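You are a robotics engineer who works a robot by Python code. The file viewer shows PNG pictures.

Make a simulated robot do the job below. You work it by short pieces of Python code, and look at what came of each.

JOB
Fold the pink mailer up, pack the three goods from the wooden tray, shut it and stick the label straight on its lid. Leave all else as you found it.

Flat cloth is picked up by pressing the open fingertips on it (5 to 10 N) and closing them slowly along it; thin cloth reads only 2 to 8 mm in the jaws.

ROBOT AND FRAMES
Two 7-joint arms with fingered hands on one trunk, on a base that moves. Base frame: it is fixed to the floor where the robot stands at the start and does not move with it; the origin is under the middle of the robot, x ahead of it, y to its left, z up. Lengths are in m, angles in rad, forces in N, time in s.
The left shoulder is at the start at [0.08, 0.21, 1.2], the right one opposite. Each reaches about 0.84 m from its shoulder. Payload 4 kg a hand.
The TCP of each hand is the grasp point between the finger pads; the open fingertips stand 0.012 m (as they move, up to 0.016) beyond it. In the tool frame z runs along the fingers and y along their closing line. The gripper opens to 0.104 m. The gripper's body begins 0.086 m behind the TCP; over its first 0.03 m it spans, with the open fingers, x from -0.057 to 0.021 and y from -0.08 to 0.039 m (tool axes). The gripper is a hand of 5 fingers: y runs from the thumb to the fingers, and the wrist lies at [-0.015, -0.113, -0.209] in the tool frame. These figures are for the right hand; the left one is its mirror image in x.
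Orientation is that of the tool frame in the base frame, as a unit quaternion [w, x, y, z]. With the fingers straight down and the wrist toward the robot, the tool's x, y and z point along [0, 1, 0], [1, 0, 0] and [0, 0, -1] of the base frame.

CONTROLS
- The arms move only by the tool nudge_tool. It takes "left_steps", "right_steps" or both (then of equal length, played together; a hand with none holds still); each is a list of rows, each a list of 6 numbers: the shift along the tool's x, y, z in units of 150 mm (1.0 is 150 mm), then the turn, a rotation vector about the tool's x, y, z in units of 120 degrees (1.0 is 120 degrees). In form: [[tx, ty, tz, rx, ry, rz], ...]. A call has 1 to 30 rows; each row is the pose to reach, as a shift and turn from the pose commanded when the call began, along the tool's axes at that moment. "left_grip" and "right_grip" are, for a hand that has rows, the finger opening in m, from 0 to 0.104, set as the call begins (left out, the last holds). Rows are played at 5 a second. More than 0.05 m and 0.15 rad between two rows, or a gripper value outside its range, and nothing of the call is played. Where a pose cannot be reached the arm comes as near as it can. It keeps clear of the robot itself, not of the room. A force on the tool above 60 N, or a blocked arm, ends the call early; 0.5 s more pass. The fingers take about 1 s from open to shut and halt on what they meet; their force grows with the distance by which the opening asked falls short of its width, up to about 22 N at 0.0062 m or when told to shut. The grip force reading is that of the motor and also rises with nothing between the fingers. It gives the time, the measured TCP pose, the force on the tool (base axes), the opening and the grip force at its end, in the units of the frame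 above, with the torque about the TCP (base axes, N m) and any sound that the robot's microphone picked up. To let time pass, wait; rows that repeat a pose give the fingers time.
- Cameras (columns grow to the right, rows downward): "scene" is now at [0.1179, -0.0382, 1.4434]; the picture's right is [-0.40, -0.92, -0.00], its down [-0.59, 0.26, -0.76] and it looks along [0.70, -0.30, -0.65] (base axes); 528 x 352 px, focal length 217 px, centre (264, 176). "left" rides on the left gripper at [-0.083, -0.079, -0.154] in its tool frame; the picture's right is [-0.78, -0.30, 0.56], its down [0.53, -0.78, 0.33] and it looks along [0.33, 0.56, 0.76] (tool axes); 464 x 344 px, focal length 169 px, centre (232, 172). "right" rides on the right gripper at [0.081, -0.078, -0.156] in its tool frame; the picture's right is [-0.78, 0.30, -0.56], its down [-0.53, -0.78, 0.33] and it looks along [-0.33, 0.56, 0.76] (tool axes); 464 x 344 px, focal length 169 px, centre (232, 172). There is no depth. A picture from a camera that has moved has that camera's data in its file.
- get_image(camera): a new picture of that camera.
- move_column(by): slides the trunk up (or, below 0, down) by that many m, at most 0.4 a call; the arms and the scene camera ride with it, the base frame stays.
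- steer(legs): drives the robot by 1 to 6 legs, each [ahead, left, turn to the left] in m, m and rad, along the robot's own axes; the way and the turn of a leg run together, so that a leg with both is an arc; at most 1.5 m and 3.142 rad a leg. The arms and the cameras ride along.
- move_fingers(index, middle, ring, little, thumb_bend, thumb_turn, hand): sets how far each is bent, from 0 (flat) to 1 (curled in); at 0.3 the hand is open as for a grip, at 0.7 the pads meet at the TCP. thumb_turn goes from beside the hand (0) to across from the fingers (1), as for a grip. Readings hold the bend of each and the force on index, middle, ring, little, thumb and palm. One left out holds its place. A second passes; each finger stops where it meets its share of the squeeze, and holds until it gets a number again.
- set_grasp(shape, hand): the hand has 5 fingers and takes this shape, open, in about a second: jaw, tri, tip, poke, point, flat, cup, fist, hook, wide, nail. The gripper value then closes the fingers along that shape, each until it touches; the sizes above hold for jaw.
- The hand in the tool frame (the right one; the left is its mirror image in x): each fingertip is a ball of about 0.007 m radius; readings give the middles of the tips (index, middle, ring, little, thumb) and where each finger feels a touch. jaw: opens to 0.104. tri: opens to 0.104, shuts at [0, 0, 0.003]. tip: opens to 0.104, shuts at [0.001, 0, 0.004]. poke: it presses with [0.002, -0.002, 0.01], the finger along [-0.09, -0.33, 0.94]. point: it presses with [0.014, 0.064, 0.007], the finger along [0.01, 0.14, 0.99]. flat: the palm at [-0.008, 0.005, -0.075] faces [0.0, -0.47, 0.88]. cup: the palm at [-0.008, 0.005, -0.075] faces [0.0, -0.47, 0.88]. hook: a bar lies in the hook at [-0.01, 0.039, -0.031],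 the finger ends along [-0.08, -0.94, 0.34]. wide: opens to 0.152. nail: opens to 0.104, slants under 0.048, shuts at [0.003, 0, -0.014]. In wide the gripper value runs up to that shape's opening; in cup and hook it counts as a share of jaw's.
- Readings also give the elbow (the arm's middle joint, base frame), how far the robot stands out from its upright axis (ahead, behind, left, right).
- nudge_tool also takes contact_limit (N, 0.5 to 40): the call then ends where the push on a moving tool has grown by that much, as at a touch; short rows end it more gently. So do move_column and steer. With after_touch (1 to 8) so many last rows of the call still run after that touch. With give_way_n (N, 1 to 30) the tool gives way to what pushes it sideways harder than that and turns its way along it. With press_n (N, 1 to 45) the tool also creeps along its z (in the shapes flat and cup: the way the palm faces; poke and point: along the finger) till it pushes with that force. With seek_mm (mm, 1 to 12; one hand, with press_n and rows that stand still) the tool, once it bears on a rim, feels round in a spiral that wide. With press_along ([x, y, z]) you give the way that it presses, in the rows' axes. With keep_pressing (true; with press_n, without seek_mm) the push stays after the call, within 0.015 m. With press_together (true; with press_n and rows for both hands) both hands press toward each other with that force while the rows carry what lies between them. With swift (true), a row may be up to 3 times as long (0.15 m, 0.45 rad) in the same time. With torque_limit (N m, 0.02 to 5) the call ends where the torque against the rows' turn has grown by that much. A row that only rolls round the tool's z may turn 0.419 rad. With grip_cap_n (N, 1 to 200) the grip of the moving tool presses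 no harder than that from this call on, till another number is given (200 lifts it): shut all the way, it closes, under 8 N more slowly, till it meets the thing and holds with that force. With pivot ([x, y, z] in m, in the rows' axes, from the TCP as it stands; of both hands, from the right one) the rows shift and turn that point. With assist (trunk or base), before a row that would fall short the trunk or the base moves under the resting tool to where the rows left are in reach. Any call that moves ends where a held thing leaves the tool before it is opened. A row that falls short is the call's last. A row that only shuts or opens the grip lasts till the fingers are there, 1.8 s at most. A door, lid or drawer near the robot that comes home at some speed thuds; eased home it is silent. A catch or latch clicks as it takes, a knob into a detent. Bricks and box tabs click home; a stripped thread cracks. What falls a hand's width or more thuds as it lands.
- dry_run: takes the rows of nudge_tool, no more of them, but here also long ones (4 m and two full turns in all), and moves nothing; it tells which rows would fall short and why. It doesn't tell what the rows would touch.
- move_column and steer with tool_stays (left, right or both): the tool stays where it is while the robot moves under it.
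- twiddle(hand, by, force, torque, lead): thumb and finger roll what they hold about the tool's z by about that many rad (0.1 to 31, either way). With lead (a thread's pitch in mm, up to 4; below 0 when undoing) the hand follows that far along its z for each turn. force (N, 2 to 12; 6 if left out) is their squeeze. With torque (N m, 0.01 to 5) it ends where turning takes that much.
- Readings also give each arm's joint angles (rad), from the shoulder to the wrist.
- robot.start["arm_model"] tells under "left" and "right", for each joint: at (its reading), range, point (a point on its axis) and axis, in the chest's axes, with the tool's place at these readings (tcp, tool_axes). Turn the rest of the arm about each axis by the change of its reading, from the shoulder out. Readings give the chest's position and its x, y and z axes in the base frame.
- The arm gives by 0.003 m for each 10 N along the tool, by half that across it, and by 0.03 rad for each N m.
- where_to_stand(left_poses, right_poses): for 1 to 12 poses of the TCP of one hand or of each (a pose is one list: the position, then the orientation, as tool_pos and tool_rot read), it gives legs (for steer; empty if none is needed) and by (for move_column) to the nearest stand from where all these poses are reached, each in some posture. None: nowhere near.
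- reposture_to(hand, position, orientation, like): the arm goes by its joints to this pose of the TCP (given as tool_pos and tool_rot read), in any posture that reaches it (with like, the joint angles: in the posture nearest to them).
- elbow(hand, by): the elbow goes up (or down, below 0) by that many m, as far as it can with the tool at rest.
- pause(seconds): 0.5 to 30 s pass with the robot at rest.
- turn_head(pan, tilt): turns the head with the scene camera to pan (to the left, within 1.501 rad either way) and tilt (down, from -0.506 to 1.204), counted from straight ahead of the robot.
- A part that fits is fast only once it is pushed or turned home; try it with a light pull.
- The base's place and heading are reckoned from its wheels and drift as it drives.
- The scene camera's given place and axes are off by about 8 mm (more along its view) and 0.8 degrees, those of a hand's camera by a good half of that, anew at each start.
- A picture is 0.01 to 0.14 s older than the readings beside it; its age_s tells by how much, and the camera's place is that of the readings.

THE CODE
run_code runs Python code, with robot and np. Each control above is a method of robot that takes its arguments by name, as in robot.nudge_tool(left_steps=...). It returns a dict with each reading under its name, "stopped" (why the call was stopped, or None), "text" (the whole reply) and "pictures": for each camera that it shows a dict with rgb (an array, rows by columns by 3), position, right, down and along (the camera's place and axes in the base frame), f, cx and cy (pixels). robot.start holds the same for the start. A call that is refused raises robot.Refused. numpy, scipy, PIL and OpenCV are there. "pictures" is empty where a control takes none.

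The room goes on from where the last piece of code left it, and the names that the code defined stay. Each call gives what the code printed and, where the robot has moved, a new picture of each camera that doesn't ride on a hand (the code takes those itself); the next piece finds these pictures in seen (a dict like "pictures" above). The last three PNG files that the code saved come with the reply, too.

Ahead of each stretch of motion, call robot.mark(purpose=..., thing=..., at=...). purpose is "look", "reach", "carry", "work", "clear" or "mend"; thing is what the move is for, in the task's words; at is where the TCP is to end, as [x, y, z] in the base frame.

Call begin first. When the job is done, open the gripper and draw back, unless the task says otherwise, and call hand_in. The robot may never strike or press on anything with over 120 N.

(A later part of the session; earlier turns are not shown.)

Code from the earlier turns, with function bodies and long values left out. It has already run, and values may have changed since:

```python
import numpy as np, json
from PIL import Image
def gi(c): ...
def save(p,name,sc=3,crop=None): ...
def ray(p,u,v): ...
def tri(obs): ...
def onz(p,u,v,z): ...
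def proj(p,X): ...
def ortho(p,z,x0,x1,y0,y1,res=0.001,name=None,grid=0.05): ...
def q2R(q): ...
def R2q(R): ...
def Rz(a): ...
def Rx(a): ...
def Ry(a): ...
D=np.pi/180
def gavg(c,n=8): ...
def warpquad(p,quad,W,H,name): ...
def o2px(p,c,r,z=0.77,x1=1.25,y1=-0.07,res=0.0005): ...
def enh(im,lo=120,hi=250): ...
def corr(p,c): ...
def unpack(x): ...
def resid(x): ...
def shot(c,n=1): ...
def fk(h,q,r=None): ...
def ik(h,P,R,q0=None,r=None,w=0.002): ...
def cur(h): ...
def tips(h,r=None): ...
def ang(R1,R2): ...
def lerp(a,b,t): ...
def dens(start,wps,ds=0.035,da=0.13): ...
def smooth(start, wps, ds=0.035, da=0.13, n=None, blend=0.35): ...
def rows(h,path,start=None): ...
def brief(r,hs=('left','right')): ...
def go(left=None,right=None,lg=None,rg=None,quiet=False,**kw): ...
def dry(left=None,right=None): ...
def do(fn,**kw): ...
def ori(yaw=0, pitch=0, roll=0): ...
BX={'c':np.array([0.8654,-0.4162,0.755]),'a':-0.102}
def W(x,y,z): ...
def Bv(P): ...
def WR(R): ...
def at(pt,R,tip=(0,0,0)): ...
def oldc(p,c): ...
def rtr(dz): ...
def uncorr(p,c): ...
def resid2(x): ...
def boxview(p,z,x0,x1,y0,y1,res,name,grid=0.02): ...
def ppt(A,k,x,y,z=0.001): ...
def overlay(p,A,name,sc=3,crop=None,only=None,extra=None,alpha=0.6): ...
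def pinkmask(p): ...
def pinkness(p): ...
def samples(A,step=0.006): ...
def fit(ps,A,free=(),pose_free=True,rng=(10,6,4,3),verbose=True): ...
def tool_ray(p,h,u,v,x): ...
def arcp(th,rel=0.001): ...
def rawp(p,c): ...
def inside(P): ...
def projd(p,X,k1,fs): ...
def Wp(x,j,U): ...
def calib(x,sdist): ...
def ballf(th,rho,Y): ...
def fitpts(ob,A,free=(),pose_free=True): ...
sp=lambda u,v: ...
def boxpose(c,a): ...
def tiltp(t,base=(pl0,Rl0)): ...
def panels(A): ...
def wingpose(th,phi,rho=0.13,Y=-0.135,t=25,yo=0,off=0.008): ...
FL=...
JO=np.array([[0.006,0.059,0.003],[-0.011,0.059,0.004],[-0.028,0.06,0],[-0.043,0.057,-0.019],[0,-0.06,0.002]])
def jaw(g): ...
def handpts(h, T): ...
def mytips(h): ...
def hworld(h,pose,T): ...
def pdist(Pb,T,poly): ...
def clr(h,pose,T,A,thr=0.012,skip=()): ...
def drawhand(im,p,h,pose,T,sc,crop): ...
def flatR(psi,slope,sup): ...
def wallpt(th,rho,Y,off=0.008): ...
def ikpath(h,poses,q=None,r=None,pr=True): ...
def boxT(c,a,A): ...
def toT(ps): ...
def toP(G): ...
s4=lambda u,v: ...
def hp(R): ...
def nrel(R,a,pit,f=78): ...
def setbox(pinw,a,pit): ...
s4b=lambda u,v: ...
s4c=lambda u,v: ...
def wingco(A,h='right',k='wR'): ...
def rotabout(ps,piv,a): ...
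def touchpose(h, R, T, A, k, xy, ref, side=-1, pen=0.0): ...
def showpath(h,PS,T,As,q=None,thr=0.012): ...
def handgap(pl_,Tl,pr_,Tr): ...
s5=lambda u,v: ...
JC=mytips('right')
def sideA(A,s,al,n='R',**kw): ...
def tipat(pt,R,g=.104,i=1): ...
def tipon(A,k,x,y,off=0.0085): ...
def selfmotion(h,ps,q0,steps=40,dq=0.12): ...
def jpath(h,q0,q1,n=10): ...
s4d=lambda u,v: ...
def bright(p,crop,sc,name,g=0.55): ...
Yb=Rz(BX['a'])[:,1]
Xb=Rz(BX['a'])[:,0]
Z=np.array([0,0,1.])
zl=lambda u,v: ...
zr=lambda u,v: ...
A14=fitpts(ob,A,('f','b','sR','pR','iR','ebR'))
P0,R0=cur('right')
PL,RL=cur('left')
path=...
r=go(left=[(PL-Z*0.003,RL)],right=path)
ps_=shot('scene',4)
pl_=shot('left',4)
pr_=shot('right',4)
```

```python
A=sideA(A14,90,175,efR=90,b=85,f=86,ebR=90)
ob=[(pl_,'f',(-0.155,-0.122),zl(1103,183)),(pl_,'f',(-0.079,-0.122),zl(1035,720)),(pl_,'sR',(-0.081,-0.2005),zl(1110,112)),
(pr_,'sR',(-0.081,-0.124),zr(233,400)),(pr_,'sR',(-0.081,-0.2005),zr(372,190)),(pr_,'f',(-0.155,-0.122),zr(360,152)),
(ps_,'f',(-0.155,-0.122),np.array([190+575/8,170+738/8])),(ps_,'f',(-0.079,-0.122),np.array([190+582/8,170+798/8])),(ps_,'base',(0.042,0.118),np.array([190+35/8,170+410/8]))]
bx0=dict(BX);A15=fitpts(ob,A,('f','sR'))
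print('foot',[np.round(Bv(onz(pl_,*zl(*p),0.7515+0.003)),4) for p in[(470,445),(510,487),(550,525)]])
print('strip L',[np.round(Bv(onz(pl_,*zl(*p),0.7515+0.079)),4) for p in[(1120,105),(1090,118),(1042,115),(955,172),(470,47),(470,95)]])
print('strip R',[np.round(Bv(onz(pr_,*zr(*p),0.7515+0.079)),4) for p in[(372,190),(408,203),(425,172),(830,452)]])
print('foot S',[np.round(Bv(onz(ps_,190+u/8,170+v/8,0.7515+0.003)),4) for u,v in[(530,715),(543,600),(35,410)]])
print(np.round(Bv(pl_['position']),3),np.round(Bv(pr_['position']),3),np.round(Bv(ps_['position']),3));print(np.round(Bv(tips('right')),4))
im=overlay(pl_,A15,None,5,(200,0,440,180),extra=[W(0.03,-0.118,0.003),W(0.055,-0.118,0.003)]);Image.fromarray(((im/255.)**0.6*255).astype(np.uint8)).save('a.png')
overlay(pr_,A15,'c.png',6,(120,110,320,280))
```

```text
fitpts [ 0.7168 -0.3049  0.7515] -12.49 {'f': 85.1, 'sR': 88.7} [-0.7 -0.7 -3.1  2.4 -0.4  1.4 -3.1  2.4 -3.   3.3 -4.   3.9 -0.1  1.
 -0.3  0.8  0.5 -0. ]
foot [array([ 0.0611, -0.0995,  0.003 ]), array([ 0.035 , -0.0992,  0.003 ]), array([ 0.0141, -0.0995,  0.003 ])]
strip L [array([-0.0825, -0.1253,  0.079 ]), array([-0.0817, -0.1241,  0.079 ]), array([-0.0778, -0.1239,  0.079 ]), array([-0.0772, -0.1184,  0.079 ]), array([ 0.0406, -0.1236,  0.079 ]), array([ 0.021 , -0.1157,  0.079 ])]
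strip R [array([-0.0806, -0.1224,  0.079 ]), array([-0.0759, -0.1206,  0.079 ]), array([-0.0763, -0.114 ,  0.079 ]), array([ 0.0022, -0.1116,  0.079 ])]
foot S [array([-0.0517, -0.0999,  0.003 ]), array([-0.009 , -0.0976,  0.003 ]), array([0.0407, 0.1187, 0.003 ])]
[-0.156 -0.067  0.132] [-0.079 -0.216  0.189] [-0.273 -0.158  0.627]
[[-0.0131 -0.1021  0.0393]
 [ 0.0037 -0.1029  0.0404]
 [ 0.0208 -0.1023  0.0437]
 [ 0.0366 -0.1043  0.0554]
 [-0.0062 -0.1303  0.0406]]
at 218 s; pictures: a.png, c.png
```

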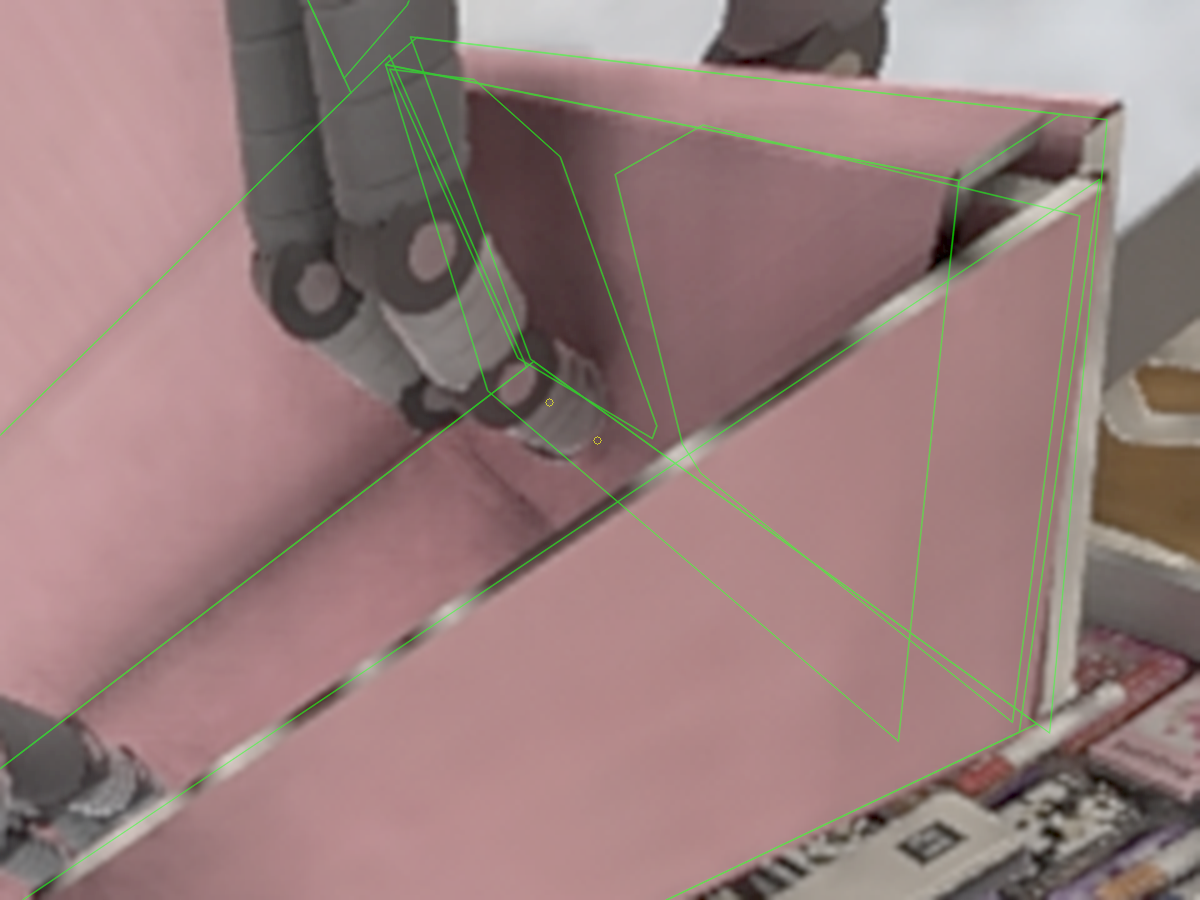

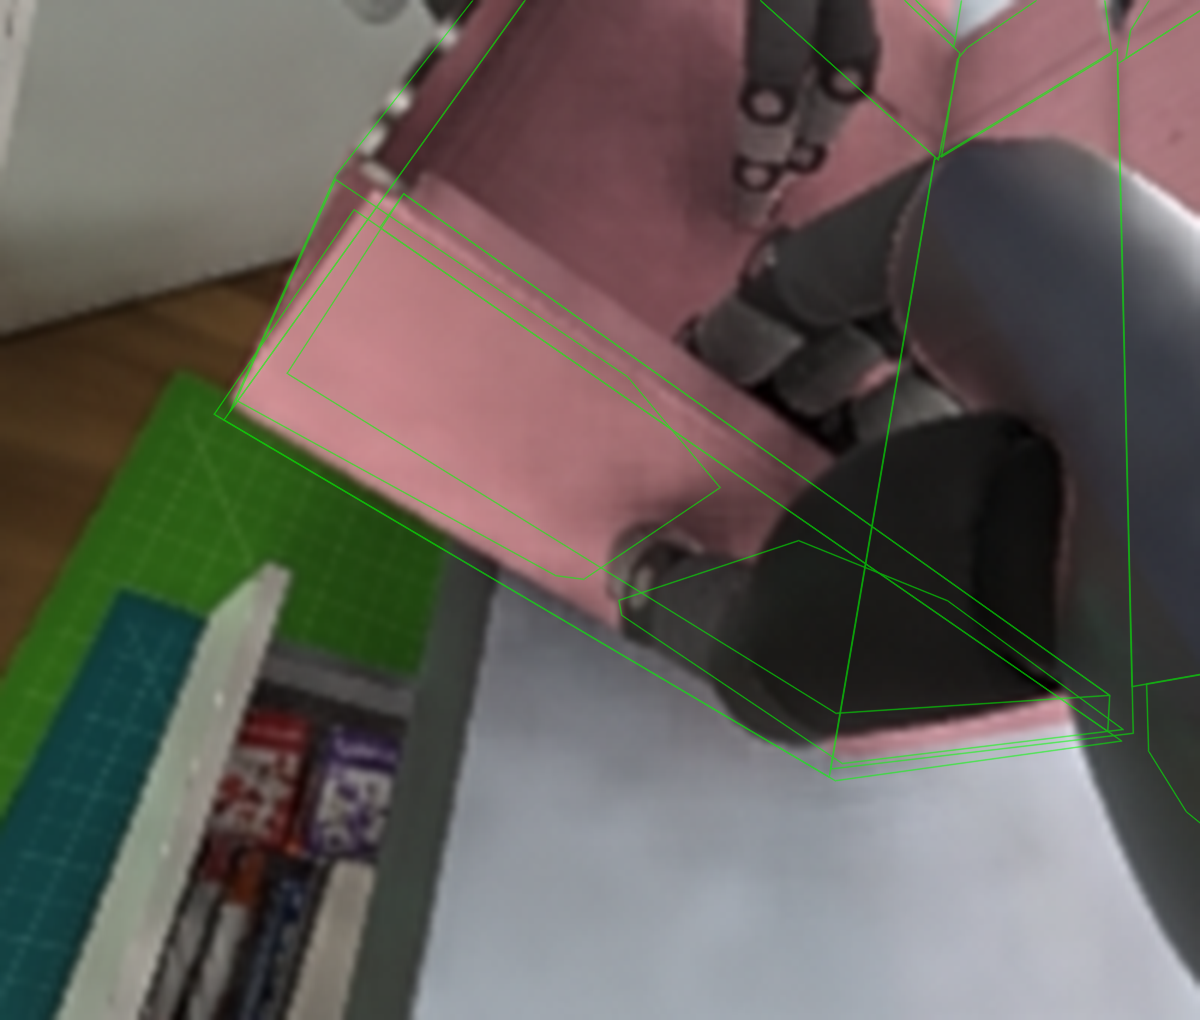

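```python
P0,R0=cur('right');th=tips('right')[4]
def pit(a,d): 
    R2=R0@Rx(-a*D);return (th+R2@R0.T@(P0-th)+d,R2)
path=[pit(a,-Yb*dy-Z*dz) for a,dy,dz in[(3,0.0005,0.001),(6,0.001,0.0015),(9,0.002,0.002),(12,0.003,0.002),(12,0.003,0.002),(12,0.003,0.002)]]
r=go(right=path)
print(np.round(Bv(tips('right')),4));print(r['right_bend'],r['right_finger_force'])
ps_=shot('scene',4);pl_=shot('left',4);pr_=shot('right',4)
bright(pl_,(200,0,440,180),5,'a.png');bright(pr_,(120,110,320,280),6,'b.png');save(ps_,'c.png',8,(190,170,310,280))
```

```text
t 219.6 stopped: None
  left pos [0.6674, -0.281, 0.7505] F [0.9, -1.5, 14.5] T [-0.02, -1.01, -0.1] gap 0.1019 ff [0.0, 15.6, 0.1, 0.0, 0.1, 0.1] q [-1.463, -0.646, 0.644, 2.07, 2.772, 0.988, -2.082]
  right pos [0.6822, -0.4312, 0.7901] F [0.3, 4.3, -0.6] T [-0.14, 0.1, 0.23] gap 0.0158 ff [7.2, 3.1, 1.6, 4.1, 12.5, 0.0] q [0.651, 0.319, -0.895, 1.646, 1.1, -1.429, -1.112]
  > left_mean force: [0.1, -0.8, 15.65]
  > left_touch: [-, [0.0094, 0.0625, 0.0116], -, -, -]
  > right_mean force: [0.29, 3.9, 0.07]
  > right_touch: [[0.0062, 0.0151, 0.0019], [-0.0102, 0.0152, 0.0022], [-0.027, 0.0152, -0.0017], [-0.0423, 0.0179, -0.0145], [0.0005, 0.0052, 0.0015]]
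  > right joints allow a turn about the tool's z of: [2.443, -2.618]
[[-0.0132 -0.1118  0.0411]
 [ 0.003  -0.1104  0.0404]
 [ 0.0203 -0.1097  0.0444]
 [ 0.0364 -0.1109  0.057 ]
 [-0.0059 -0.1307  0.0398]]
[0.61, 0.61, 0.6, 0.6, 0.75, 1.0] 21.9
at 220 s; pictures: scene, a.png, b.png, c.png
```

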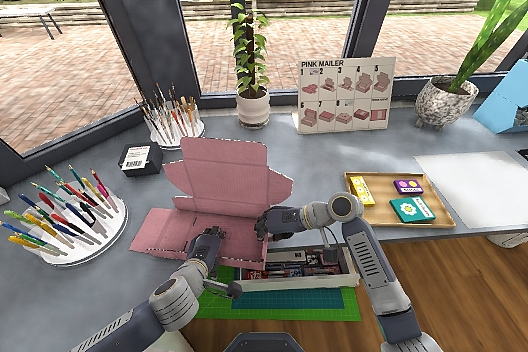

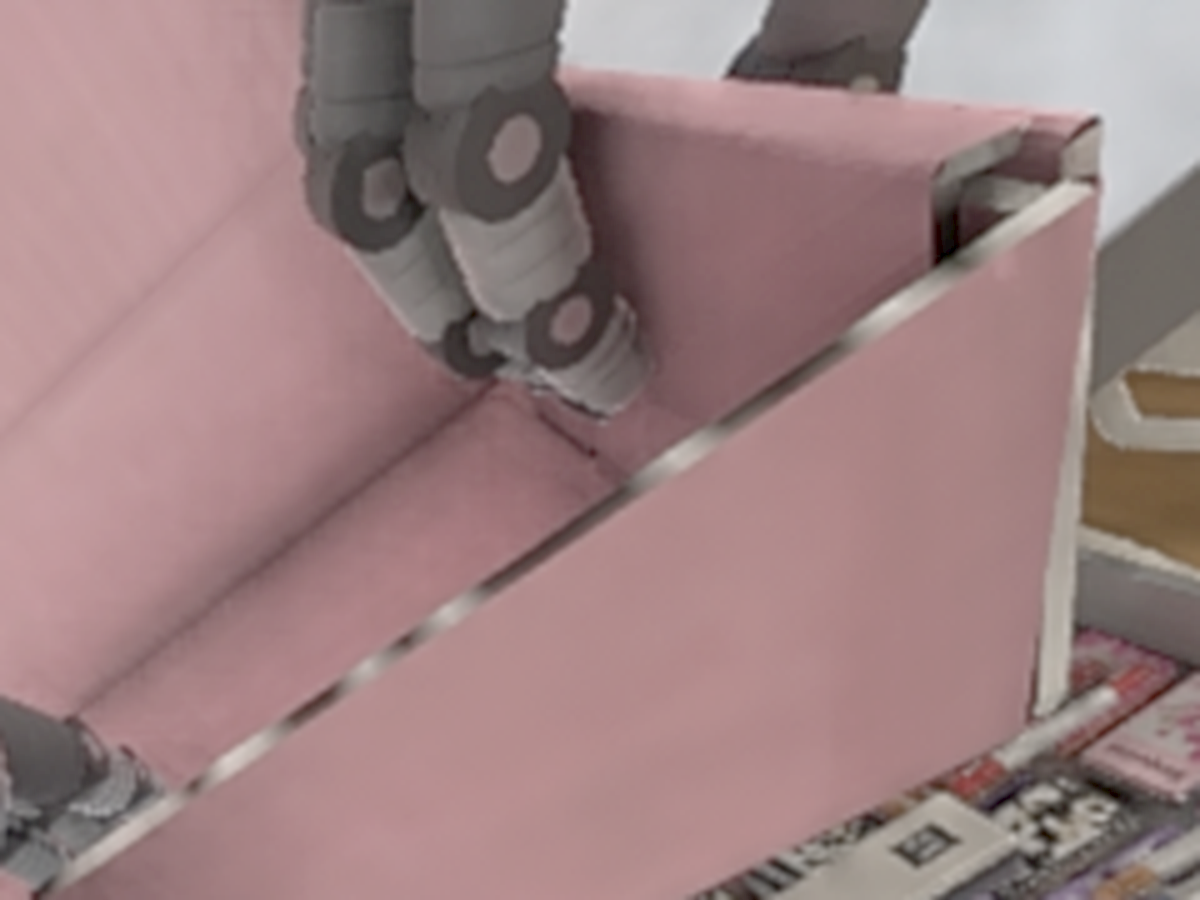

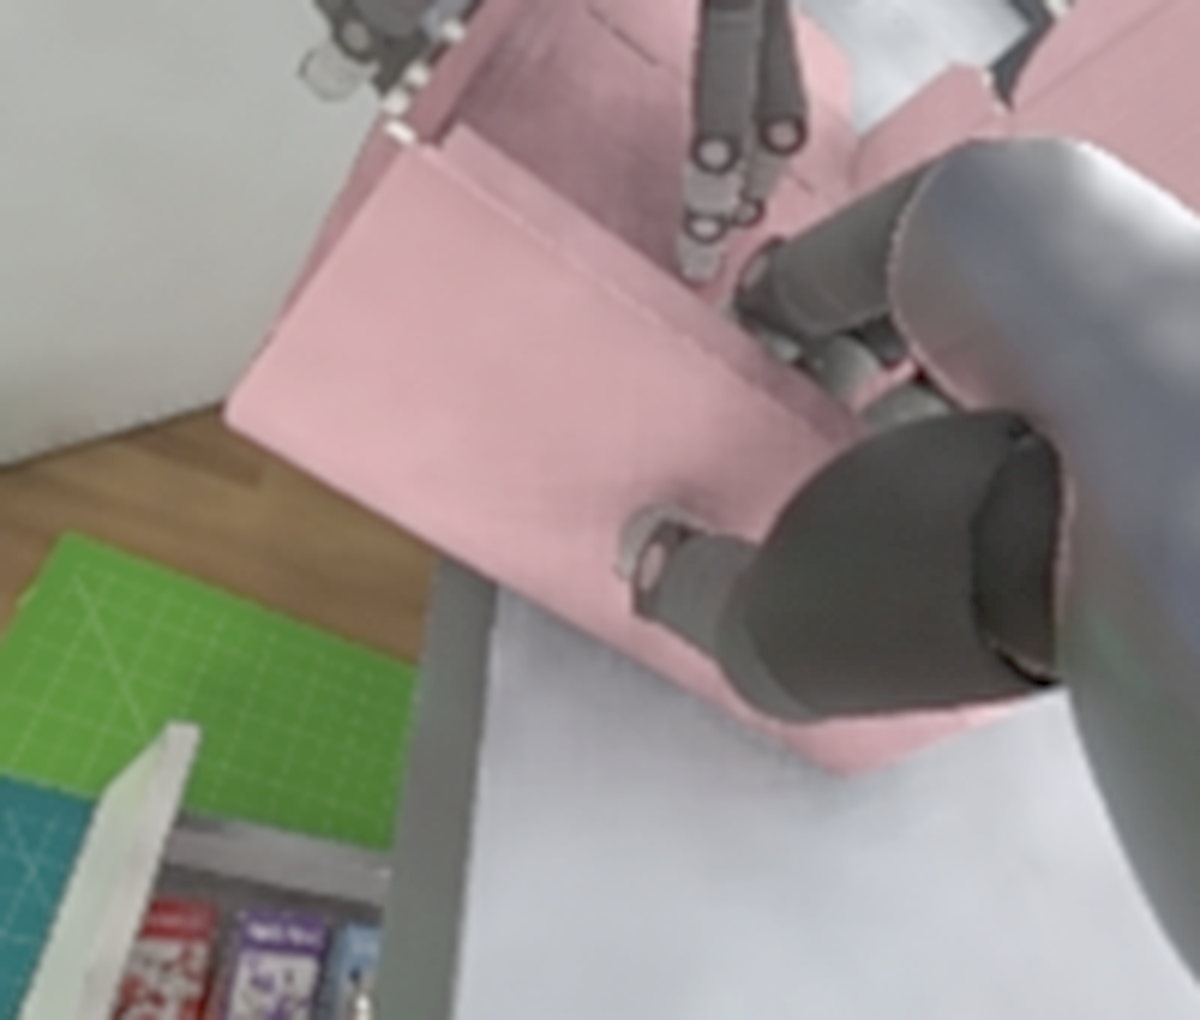

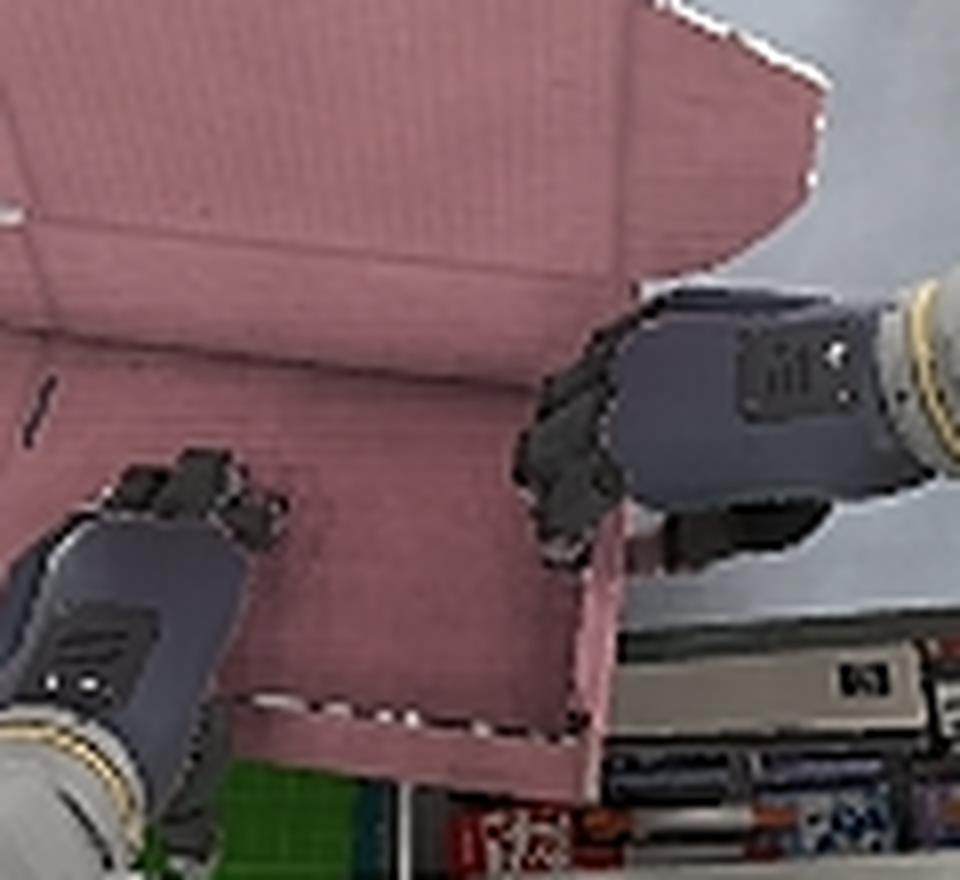

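```python
P0,R0=cur('right');th=tips('right')[4]
path=[pit(a,-Z*dz) for a,dz in[(-4,0.001),(-8,0.002),(-12,0.003),(-15,0.004),(-15,0.004),(-15,0.004)]]
r=go(right=path)
print(np.round(Bv(tips('right')),4));print(r['right_bend'],r['right_finger_force'])
ps_=shot('scene',4);pl_=shot('left',4);pr_=shot('right',4)
bright(pl_,(200,0,440,180),5,'a.png');bright(pr_,(120,110,320,280),6,'b.png')
```

```text
t 221.0 stopped: None
  left pos [0.6669, -0.2808, 0.7503] F [1.2, -0.8, 14.6] T [-0.03, -0.96, -0.1] gap 0.1019 ff [0.0, 15.1, 0.0, 0.0, 0.1, 0.0] q [-1.463, -0.644, 0.646, 2.07, 2.773, 0.988, -2.084]
  right pos [0.6817, -0.4308, 0.7927] F [-2.4, 3.7, 3.7] T [0.09, -0.02, 0.12] gap 0.0146 ff [8.5, 4.0, 2.3, 1.0, 12.0, 0.0] q [0.541, 0.461, -0.979, 1.677, 0.939, -1.471, -0.859]
  > left_mean force: [1.07, -1.81, 15.13]
  > left_touch: [-, [0.0098, 0.0621, 0.0109], -, -, -]
  > right_mean force: [-1.86, 4.2, 3.94]
  > right_touch: [[0.0068, 0.0131, 0.0024], [-0.0099, 0.0137, 0.002], [-0.0278, 0.0145, -0.0013], [-0.0419, 0.0139, -0.0128], [0.0, 0.0049, 0.0008]]
  > right joints allow a turn about the tool's z of: [2.269, -2.793]
[[-0.0125 -0.1109  0.0388]
 [ 0.0025 -0.1113  0.039 ]
 [ 0.0196 -0.1102  0.0438]
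 [ 0.0339 -0.1105  0.055 ]
 [-0.0067 -0.1301  0.0401]]
[0.62, 0.62, 0.62, 0.63, 0.74, 1.0] 21.8
at 221 s; pictures: scene, a.png, b.png
```

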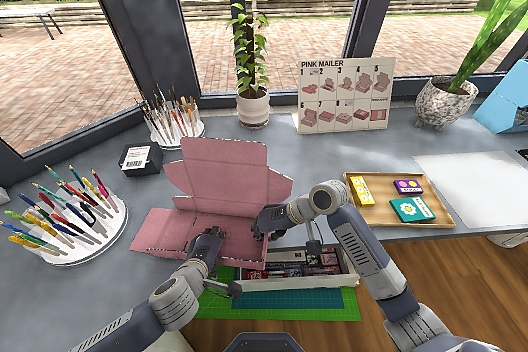

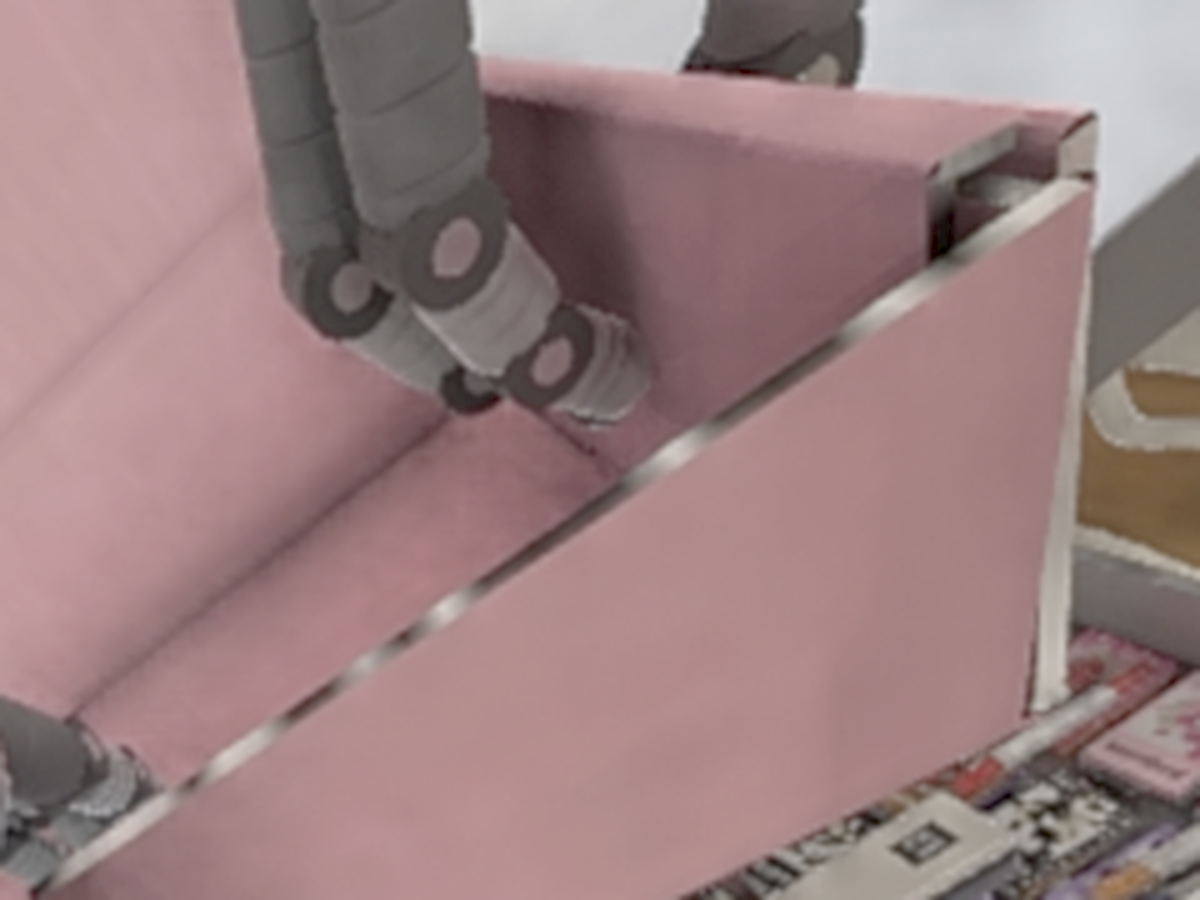

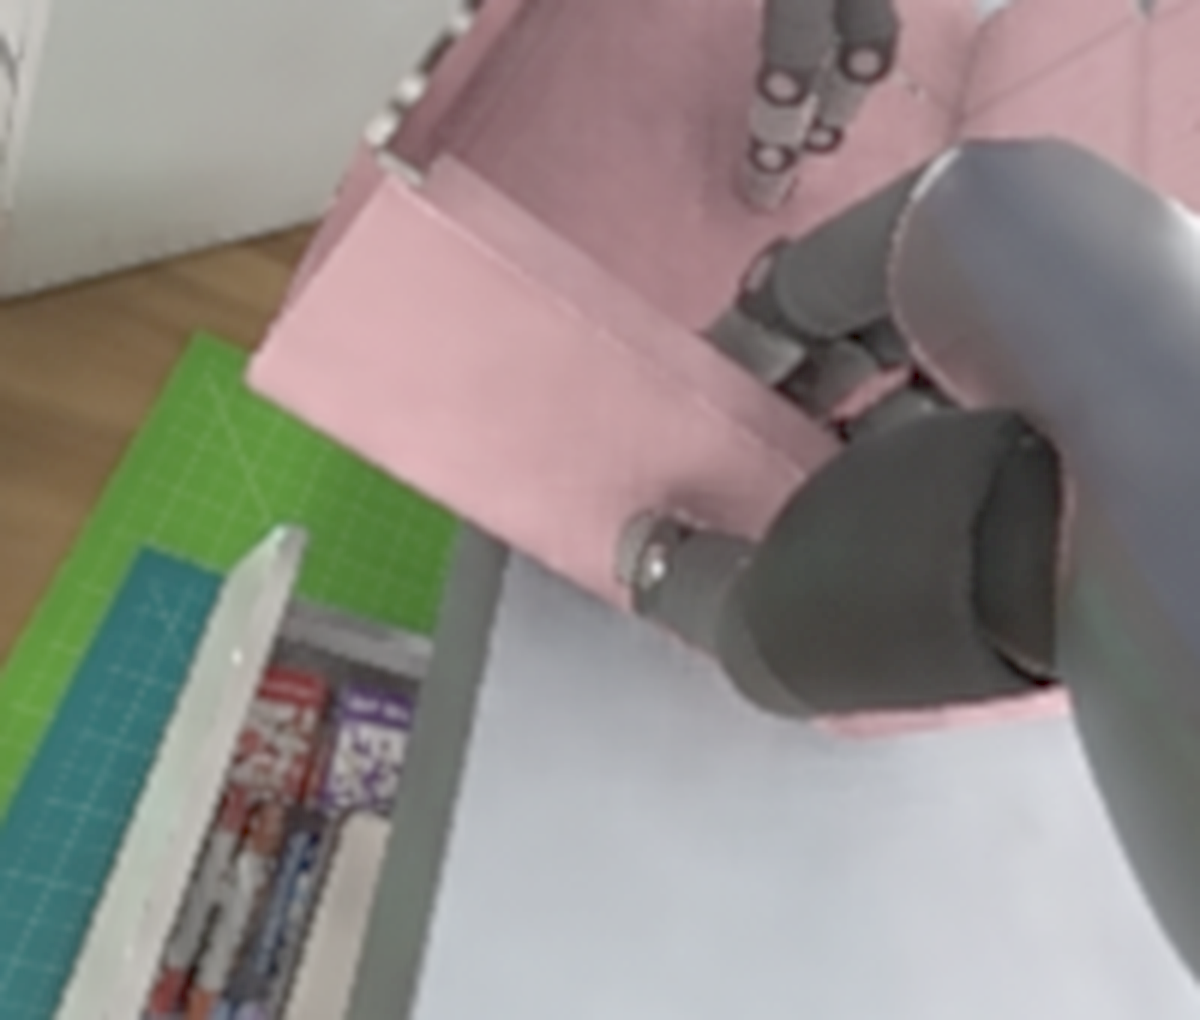

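```python
print([k for k in robot.start])
P0,R0=cur('right');th=tips('right')[4]
path=[pit(a,-Z*dz+Xb*0.001) for a,dz in[(-1,0.003),(-2,0.006),(-3,0.008),(-3,0.008),(-3,0.008)]]
r=go(right=path)
print(r['text'][-700:])
print(np.round(Bv(tips('right')),4));print(r['right_bend'],r['right_finger_force'])
pl_=shot('left',4);pr_=shot('right',4)
bright(pl_,(200,0,440,180),5,'a.png');bright(pr_,(120,110,320,280),6,'b.png')
```

```text
['stopped', 'text', 'clock', 'left_tool_pos', 'left_tool_rot', 'left_ft_force', 'left_wrist_torque', 'left_finger_gap', 'left_finger_force', 'left_shape', 'left_bend', 'left_finger forces', 'left_fingertips', 'left_joint angles', 'left_elbow', 'right_tool_pos', 'right_tool_rot', 'right_ft_force', 'right_wrist_torque', 'right_finger_gap', 'right_finger_force', 'right_shape', 'right_bend', 'right_finger forces', 'right_fingertips', 'right_joint angles', 'right_elbow', 'trunk travel left (down, up)', 'robot x, y, heading', 'stands out', 'chest position', 'chest axes', 'head pan, tilt', 'pictures', 'arm_model']
t 222.1 stopped: None
  left pos [0.6659, -0.2814, 0.7488] F [2.1, -1.7, 14.9] T [-0.02, -0.92, -0.14] gap 0.1019 ff [0.0, 14.6, 0.0, 0.0, 0.0, 0.0] q [-1.464, -0.644, 0.648, 2.068, 2.775, 0.986, -2.084]
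  right pos [0.6837, -0.4322, 0.7912] F [-1.7, 3.5, 19.0] T [0.22, -0.1, 0.21] gap 0.0141 ff [11.4, 5.7, 2.5, 1.7, 18.2, 0.0] q [0.513, 0.487, -0.986, 1.67, 0.911, -1.484, -0.822]
  > left_mean force: [1.59, -2.1, 14.83]
  > left_touch: [-, [0.01, 0.063, 0.0113], -, -, -]
  > right_mean force: [-2.08, 3.6, 18.81]
  > right_touch: [[0.0058, 0.015, 0.0036], [-0.0105, 0.0149, 0.0024], [-0.0274, 0.0142, 0.0], [-0.042, 0.0136, -0.0117], [0.0007, 0.0052, 0.0008]]
  > right joints allow a turn about the tool's z of: [2.269, -2.618]
  > heard: click, click
, 0.0188, 0.0002], [-0.0416, 0.0194, -0.0126], [0.0023, 0.0, 0.0013]]
right_touch: [[0.0058, 0.015, 0.0036], [-0.0105, 0.0149, 0.0024], [-0.0274, 0.0142, 0.0], [-0.042, 0.0136, -0.0117], [0.0007, 0.0052, 0.0008]]
right_joint angles: [0.513, 0.487, -0.986, 1.67, 0.911, -1.484, -0.822]
right_elbow: [0.4379, -0.6825, 0.8797]
right joints allow a turn about the tool's z of: [2.269, -2.618]
trunk travel left (down, up): [-0.526, 0.314]
robot x, y, heading: [0.2718, -0.3834, -0.077]
stands out: [0.475, 0.27, 0.474, 0.356]
chest position: [0.2726, -0.3827, 1.15]
chest axes: [[0.997, -0.0774, 0.0011], [0.0774, 0.997, -0.0003], [-0.0011, 0.0003, 1.0]]
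head pan, tilt: [0.002, 0.85]
heard: click, click
[[-0.0114 -0.113   0.0362]
 [ 0.0047 -0.1123  0.0366]
 [ 0.0224 -0.1118  0.0397]
 [ 0.0362 -0.1109  0.0526]
 [-0.0071 -0.1315  0.0384]]
[0.62, 0.61, 0.61, 0.63, 0.74, 1.0] 22.7
at 222 s; pictures: scene, a.png, b.png
```

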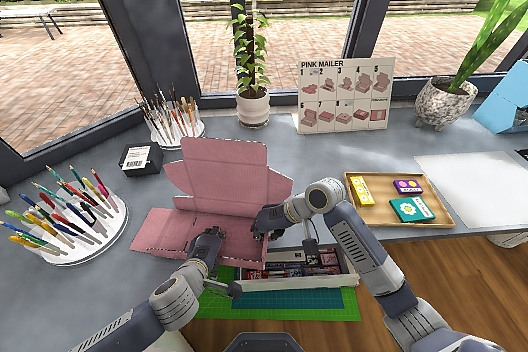

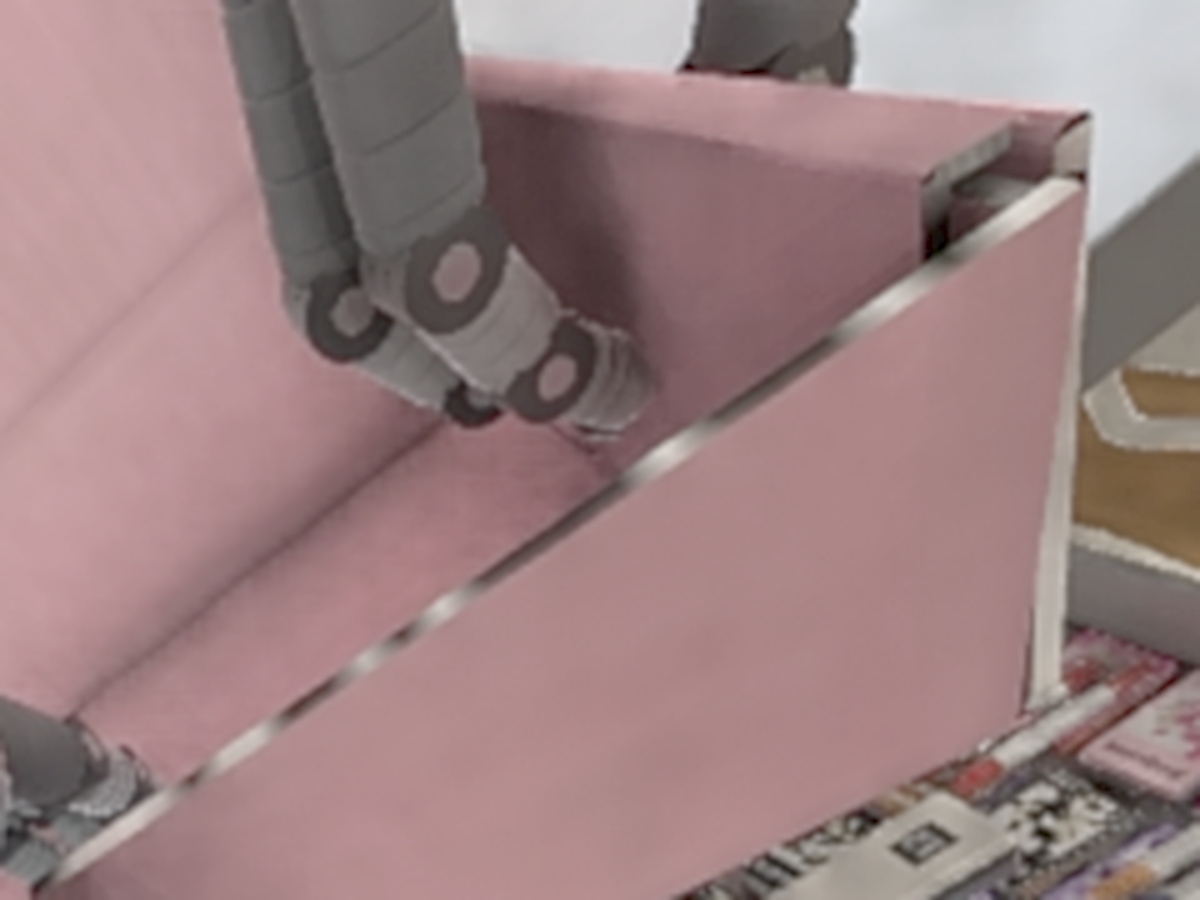

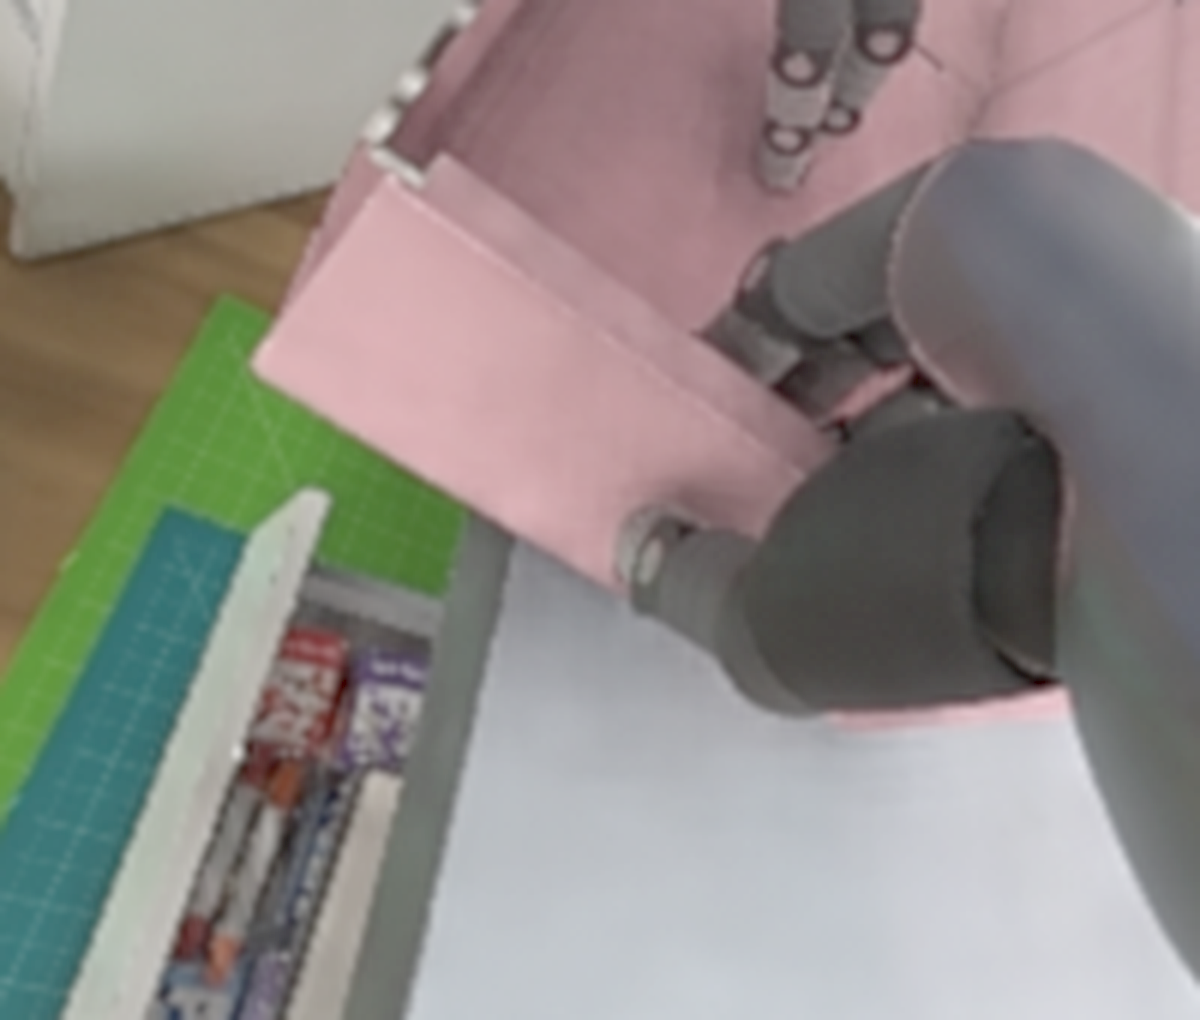

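```python
ps_=shot('scene',4)
A16=dict(sideA(A15,90,180),f=87,b=86,efR=90,ebR=90,wR=8,l=2)
ob=[(ps_,'iL',(-0.0745,0.281),s4d(75,642))]
A16=fit([ps_],A16,('b','l','wR','t'))
overlay(ps_,A16,'a.png',4,(110,90,410,330))
bxA=dict(BX)
PR,RR=cur('right');gR=(Bv(PR),Rz(BX['a']).T@RR);print(np.round(gR[0],4))
BX['c']=np.array([0.702,-0.545,0.7515]);BX['a']=3*D;bxB=dict(BX)
JCl=JC*[-1,1,1];JOl=JO*[-1,1,1];FLl=FL*[-1,1,1]
def oriL(psi,pit,ro=0): return ori(-psi,pit,-ro)
def earpose(k,ph,psi,pit,ro,rr,hh,A=None):
    A=dict(A or A16);A[k]=ph;sx=1 if k[1]=='b' else -1
    ps,n=touchpose('left',oriL(psi,pit,ro),JC,A,k,(sx*(0.079+hh),0.121+rr),JCl[1]);return ps,A,n
q=np.array([0.47,0.5,-0.94,1.7,1.0,-1.4,-0.8])
for k,rec in(('ebL',[(0,86,42,10,0.058,0.036),(30,85,42,8,0.055,0.036),(60,82,43,4,0.052,0.034),(90,76,44,0,0.05,0.032),(115,70,44,0,0.05,0.03),(135,66,43,0,0.052,0.028),(149,62,43,0,0.054,0.028)]),
             ('efL',[(0,68,42,-10,0.05,0.044),(30,74,42,-8,0.048,0.042),(60,84,43,-4,0.046,0.038),(90,93,44,0,0.046,0.034),(115,99,44,0,0.048,0.03),(135,103,43,0,0.05,0.028),(149,106,43,0,0.054,0.028)])):
    for row in rec:
        ps,A,n=earpose(k,*row,A=dict(A16,ebL=87));q,e,J=ik('left',*ps,q)
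        print(k,row[0],np.round(Bv(ps[0]),3),n,np.round(q,2),round(e,4),clr('left',ps,JC,A,0.01))
BX.update(bxA)
```

```text
fit [ 0.7165 -0.3102  0.7515] -10.57 {'b': 83.6, 'l': 2.4, 'wR': 19.6, 't': -5.6} n [348] med 0.56
[-0.0098 -0.126   0.0397]
ebL 0 [0.098 0.189 0.033] i6 [ 0.42  0.62 -0.51  0.81  1.68 -1.54 -1.62] 0.0001 {'ebL': ('i6', 0)}
ebL 30 [0.065 0.19  0.036] i6 [ 0.51  0.46 -0.51  1.06  1.61 -1.52 -1.56] 0.0 {'ebL': ('i6', 0)}
ebL 60 [0.036 0.172 0.036] i6 [ 0.56  0.25 -0.5   1.3   1.52 -1.43 -1.54] 0.0 {'ebL': ('i6', 0)}
ebL 90 [0.02  0.141 0.035] m6 [ 0.55  0.06 -0.51  1.48  1.44 -1.23 -1.55] 0.0 {'ebL': ('m6', 0)}
ebL 115 [0.019 0.116 0.033] m6 [ 0.51 -0.02 -0.55  1.54  1.4  -1.05 -1.53] 0.0 {'ebL': ('m6', 0)}
ebL 135 [0.022 0.098 0.031] r7 [ 0.48 -0.05 -0.59  1.56  1.36 -0.91 -1.49] 0.0 {'ebL': ('r7', 0)}
ebL 149 [0.027 0.086 0.031] r7 [ 0.45 -0.06 -0.63  1.57  1.33 -0.78 -1.46] 0.0 {'ebL': ('r7', 0)}
efL 0 [-0.126  0.174  0.039] l8 [ 0.34 -0.71 -0.11  1.99  1.42 -1.12 -1.93] 0.0 {'efL': ('l8', 0)}
efL 30 [-0.088  0.178  0.039] l8 [ 0.31 -0.45 -0.08  1.89  1.38 -1.26 -1.75] 0.0 {'efL': ('l8', 0)}
efL 60 [-0.061  0.166  0.037] r6 [ 0.28 -0.17 -0.1   1.69  1.38 -1.45 -1.65] 0.0 {'efL': ('r6', 0)}
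efL 90 [-0.045  0.144  0.034] m6 [ 0.22  0.06 -0.15  1.47  1.42 -1.56 -1.61] 0.0 {'efL': ('m6', 0)}
efL 115 [-0.041  0.124  0.031] i7 [ 0.17  0.16 -0.19  1.36  1.44 -1.58 -1.63] 0.0 {'efL': ('i7', 0), 'ebL': ('l6', 1)}
efL 135 [-0.042  0.109  0.029] i7 [ 0.13  0.21 -0.22  1.3   1.44 -1.58 -1.63] 0.0 {'base': ('t8', 10), 'efL': ('i7', 0), 'ebL': ('l2', 9), 'sL': ('t7', 10)}
efL 149 [-0.044  0.097  0.028] i7 [ 0.1   0.26 -0.24  1.25  1.45 -1.58 -1.64] 0.0 {'base': ('t8', 10), 'efL': ('i7', 0), 'ebL': ('l0', 6)}
at 222 s; pictures: a.png
```

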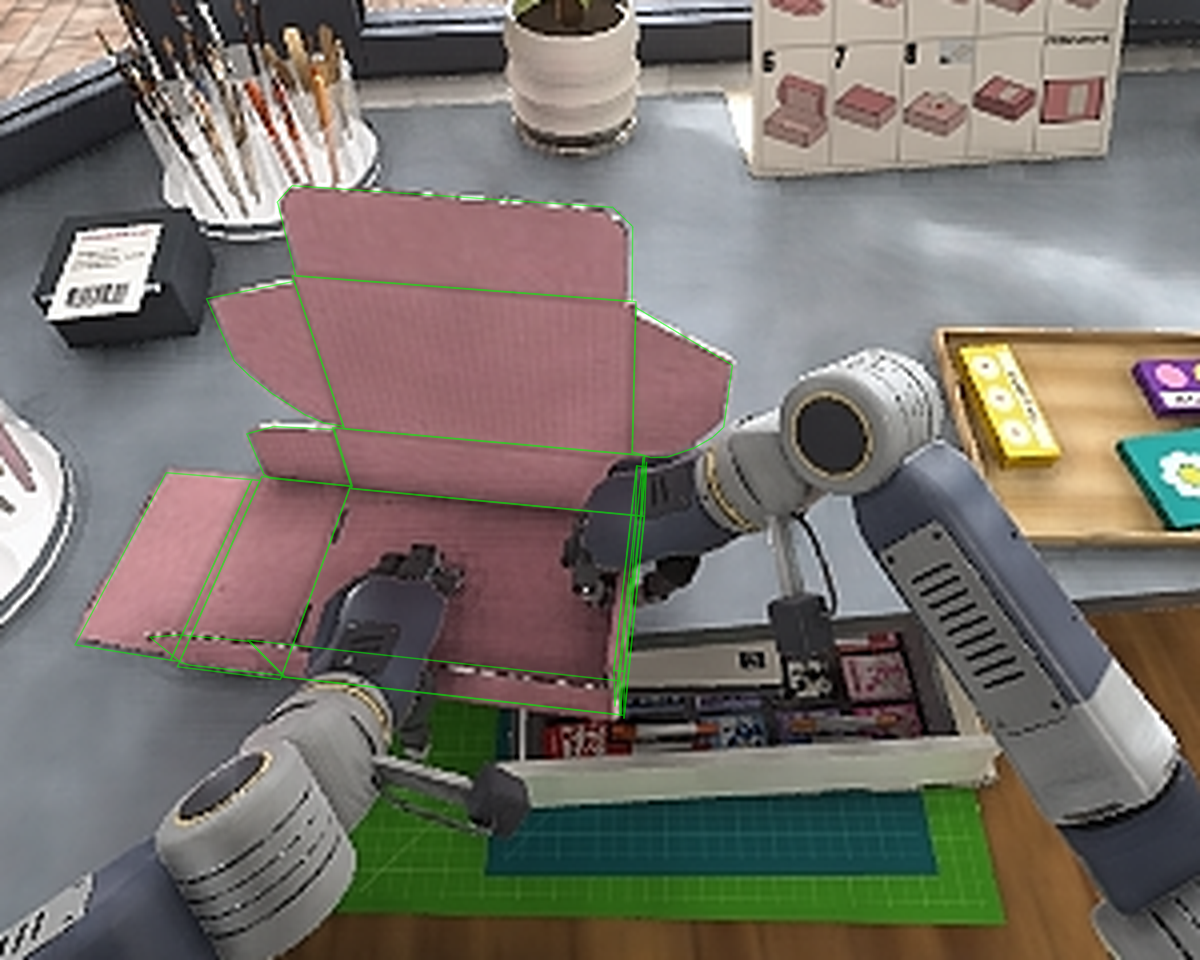

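```python
BX['c']=np.array([0.7165,-0.3065,0.7515]);BX['a']=-11.3*D;bxA=dict(BX)
PR,RR=cur('right');gR=(Bv(PR),Rz(BX['a']).T@RR);PL,RL=cur('left')
def gripat(c,a,dz=0): return (np.array(c)+Rz(a)@gR[0]+Z*dz,Rz(a)@gR[1])
Rend=gripat(bxB['c'],bxB['a'],0.009)
q,e,J=ik('right',*Rend);print('right end',np.round(Rend[0],3),np.round(q,2),e)
Lup=(PL+np.array([-0.015,0,0.125]),RL)
for Lt in[(np.array([0.66,-0.24,0.93]),RL),(np.array([0.70,-0.22,0.93]),RL),(np.array([0.66,-0.28,0.92]),RL)]:
    q1,e,J=ik('left',*Lup);q1,e,J=ik('left',*Lt,q1);print('Lt',Lt[0],np.round(q1,2),round(e,4))
    BX.update(bxB)
    Lpre=at((0.10,0.25,0.09),oriL(84,42,10))
    q2,e,J=ik('left',*Lpre,np.array([0.42,0.62,-0.51,0.81,1.68,-1.54,-1.62]));print('pre',np.round(Lpre[0],3),np.round(q2,2),round(e,4))
    for P,R,J in jpath('left',q1,q2,8): print('  ',np.round(P,3),'wrist',np.round(J[5],3),'elb',np.round(J[3],3),clr('left',(P,R),JC,A16,0.03))
    BX.update(bxA)
```

```text
right end [ 0.701 -0.675  0.8  ] [ 0.87  0.74 -0.83  1.3   1.21 -1.87 -1.57] 3.109437242847895e-05
Lt [ 0.66 -0.24  0.93] [-0.58 -0.03  0.23  2.52  2.84  1.62 -2.98] 0.0251
pre [ 0.789 -0.29   0.841] [ 0.58  0.63 -0.48  0.99  1.66 -1.66 -1.46] 0.0
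   [ 0.655 -0.251  0.928] wrist [ 0.492 -0.234  1.101] elb [ 0.341 -0.164  0.851] {}
   [ 0.754 -0.246  0.971] wrist [ 0.542 -0.246  1.08 ] elb [ 0.361 -0.179  0.849] {}
   [ 0.828 -0.245  1.024] wrist [ 0.592 -0.251  1.059] elb [ 0.386 -0.187  0.85 ] {}
   [ 0.876 -0.263  1.073] wrist [ 0.641 -0.248  1.037] elb [ 0.411 -0.188  0.853] {}
   [ 0.902 -0.301  1.096] wrist [ 0.687 -0.236  1.015] elb [ 0.437 -0.181  0.858] {}
   [ 0.909 -0.346  1.076] wrist [ 0.73  -0.212  0.992] elb [ 0.461 -0.168  0.865] {}
   [ 0.895 -0.371  1.012] wrist [ 0.766 -0.176  0.967] elb [ 0.481 -0.147  0.874] {}
   [ 0.856 -0.355  0.922] wrist [ 0.792 -0.127  0.942] elb [ 0.497 -0.122  0.885] {}
   [ 0.789 -0.29   0.841] wrist [ 0.805 -0.064  0.917] elb [ 0.506 -0.091  0.898] {}
Lt [ 0.7  -0.22  0.93] [ 0.31  0.08 -0.59  2.41  2.84  1.6  -2.98] 0.0406
pre [ 0.789 -0.29   0.841] [ 0.58  0.63 -0.48  0.99  1.66 -1.66 -1.46] 0.0
   [ 0.694 -0.237  0.927] wrist [ 0.527 -0.236  1.097] elb [ 0.371 -0.166  0.85 ] {}
   [ 0.788 -0.217  0.972] wrist [ 0.574 -0.238  1.076] elb [ 0.391 -0.161  0.851] {}
   [ 0.856 -0.21   1.024] wrist [ 0.62  -0.232  1.054] elb [ 0.41  -0.154  0.854] {}
   [ 0.899 -0.227  1.065] wrist [ 0.664 -0.219  1.03 ] elb [ 0.428 -0.146  0.858] {}
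   [ 0.922 -0.265  1.074] wrist [ 0.703 -0.199  1.006] elb [ 0.446 -0.137  0.863] {}
   [ 0.925 -0.307  1.044] wrist [ 0.738 -0.173  0.982] elb [ 0.463 -0.127  0.87 ] {}
   [ 0.905 -0.334  0.98 ] wrist [ 0.767 -0.141  0.959] elb [ 0.478 -0.116  0.878] {}
   [ 0.859 -0.33   0.904] wrist [ 0.789 -0.104  0.937] elb [ 0.493 -0.104  0.888] {}
   [ 0.789 -0.29   0.841] wrist [ 0.805 -0.064  0.917] elb [ 0.506 -0.091  0.898] {}
Lt [ 0.66 -0.28  0.92] [ 0.85 -0.04 -1.25  2.47  2.84  1.58 -2.98] 0.008
pre [ 0.789 -0.29   0.841] [ 0.58  0.63 -0.48  0.99  1.66 -1.66 -1.46] 0.0
   [ 0.658 -0.283  0.919] wrist [ 0.5   -0.25   1.095] elb [ 0.34  -0.179  0.851] {}
   [ 0.756 -0.258  0.948] wrist [ 0.547 -0.254  1.065] elb [ 0.358 -0.162  0.85 ] {}
   [ 0.828 -0.246  0.988] wrist [ 0.594 -0.247  1.034] elb [ 0.377 -0.147  0.851] {}
   [ 0.876 -0.256  1.02 ] wrist [ 0.639 -0.23   1.004] elb [ 0.397 -0.134  0.854] {}
   [ 0.901 -0.284  1.026] wrist [ 0.682 -0.204  0.979] elb [ 0.418 -0.122  0.859] {}
   [ 0.906 -0.315  0.999] wrist [ 0.72  -0.171  0.957] elb [ 0.44  -0.111  0.866] {}
   [ 0.889 -0.332  0.945] wrist [ 0.753 -0.135  0.941] elb [ 0.462 -0.103  0.875] {}
   [ 0.849 -0.324  0.885] wrist [ 0.782 -0.099  0.927] elb [ 0.484 -0.096  0.886] {}
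   [ 0.789 -0.29   0.841] wrist [ 0.805 -0.064  0.917] elb [ 0.506 -0.091  0.898] {}
at 222 s; pictures: none, as the robot has not moved
```

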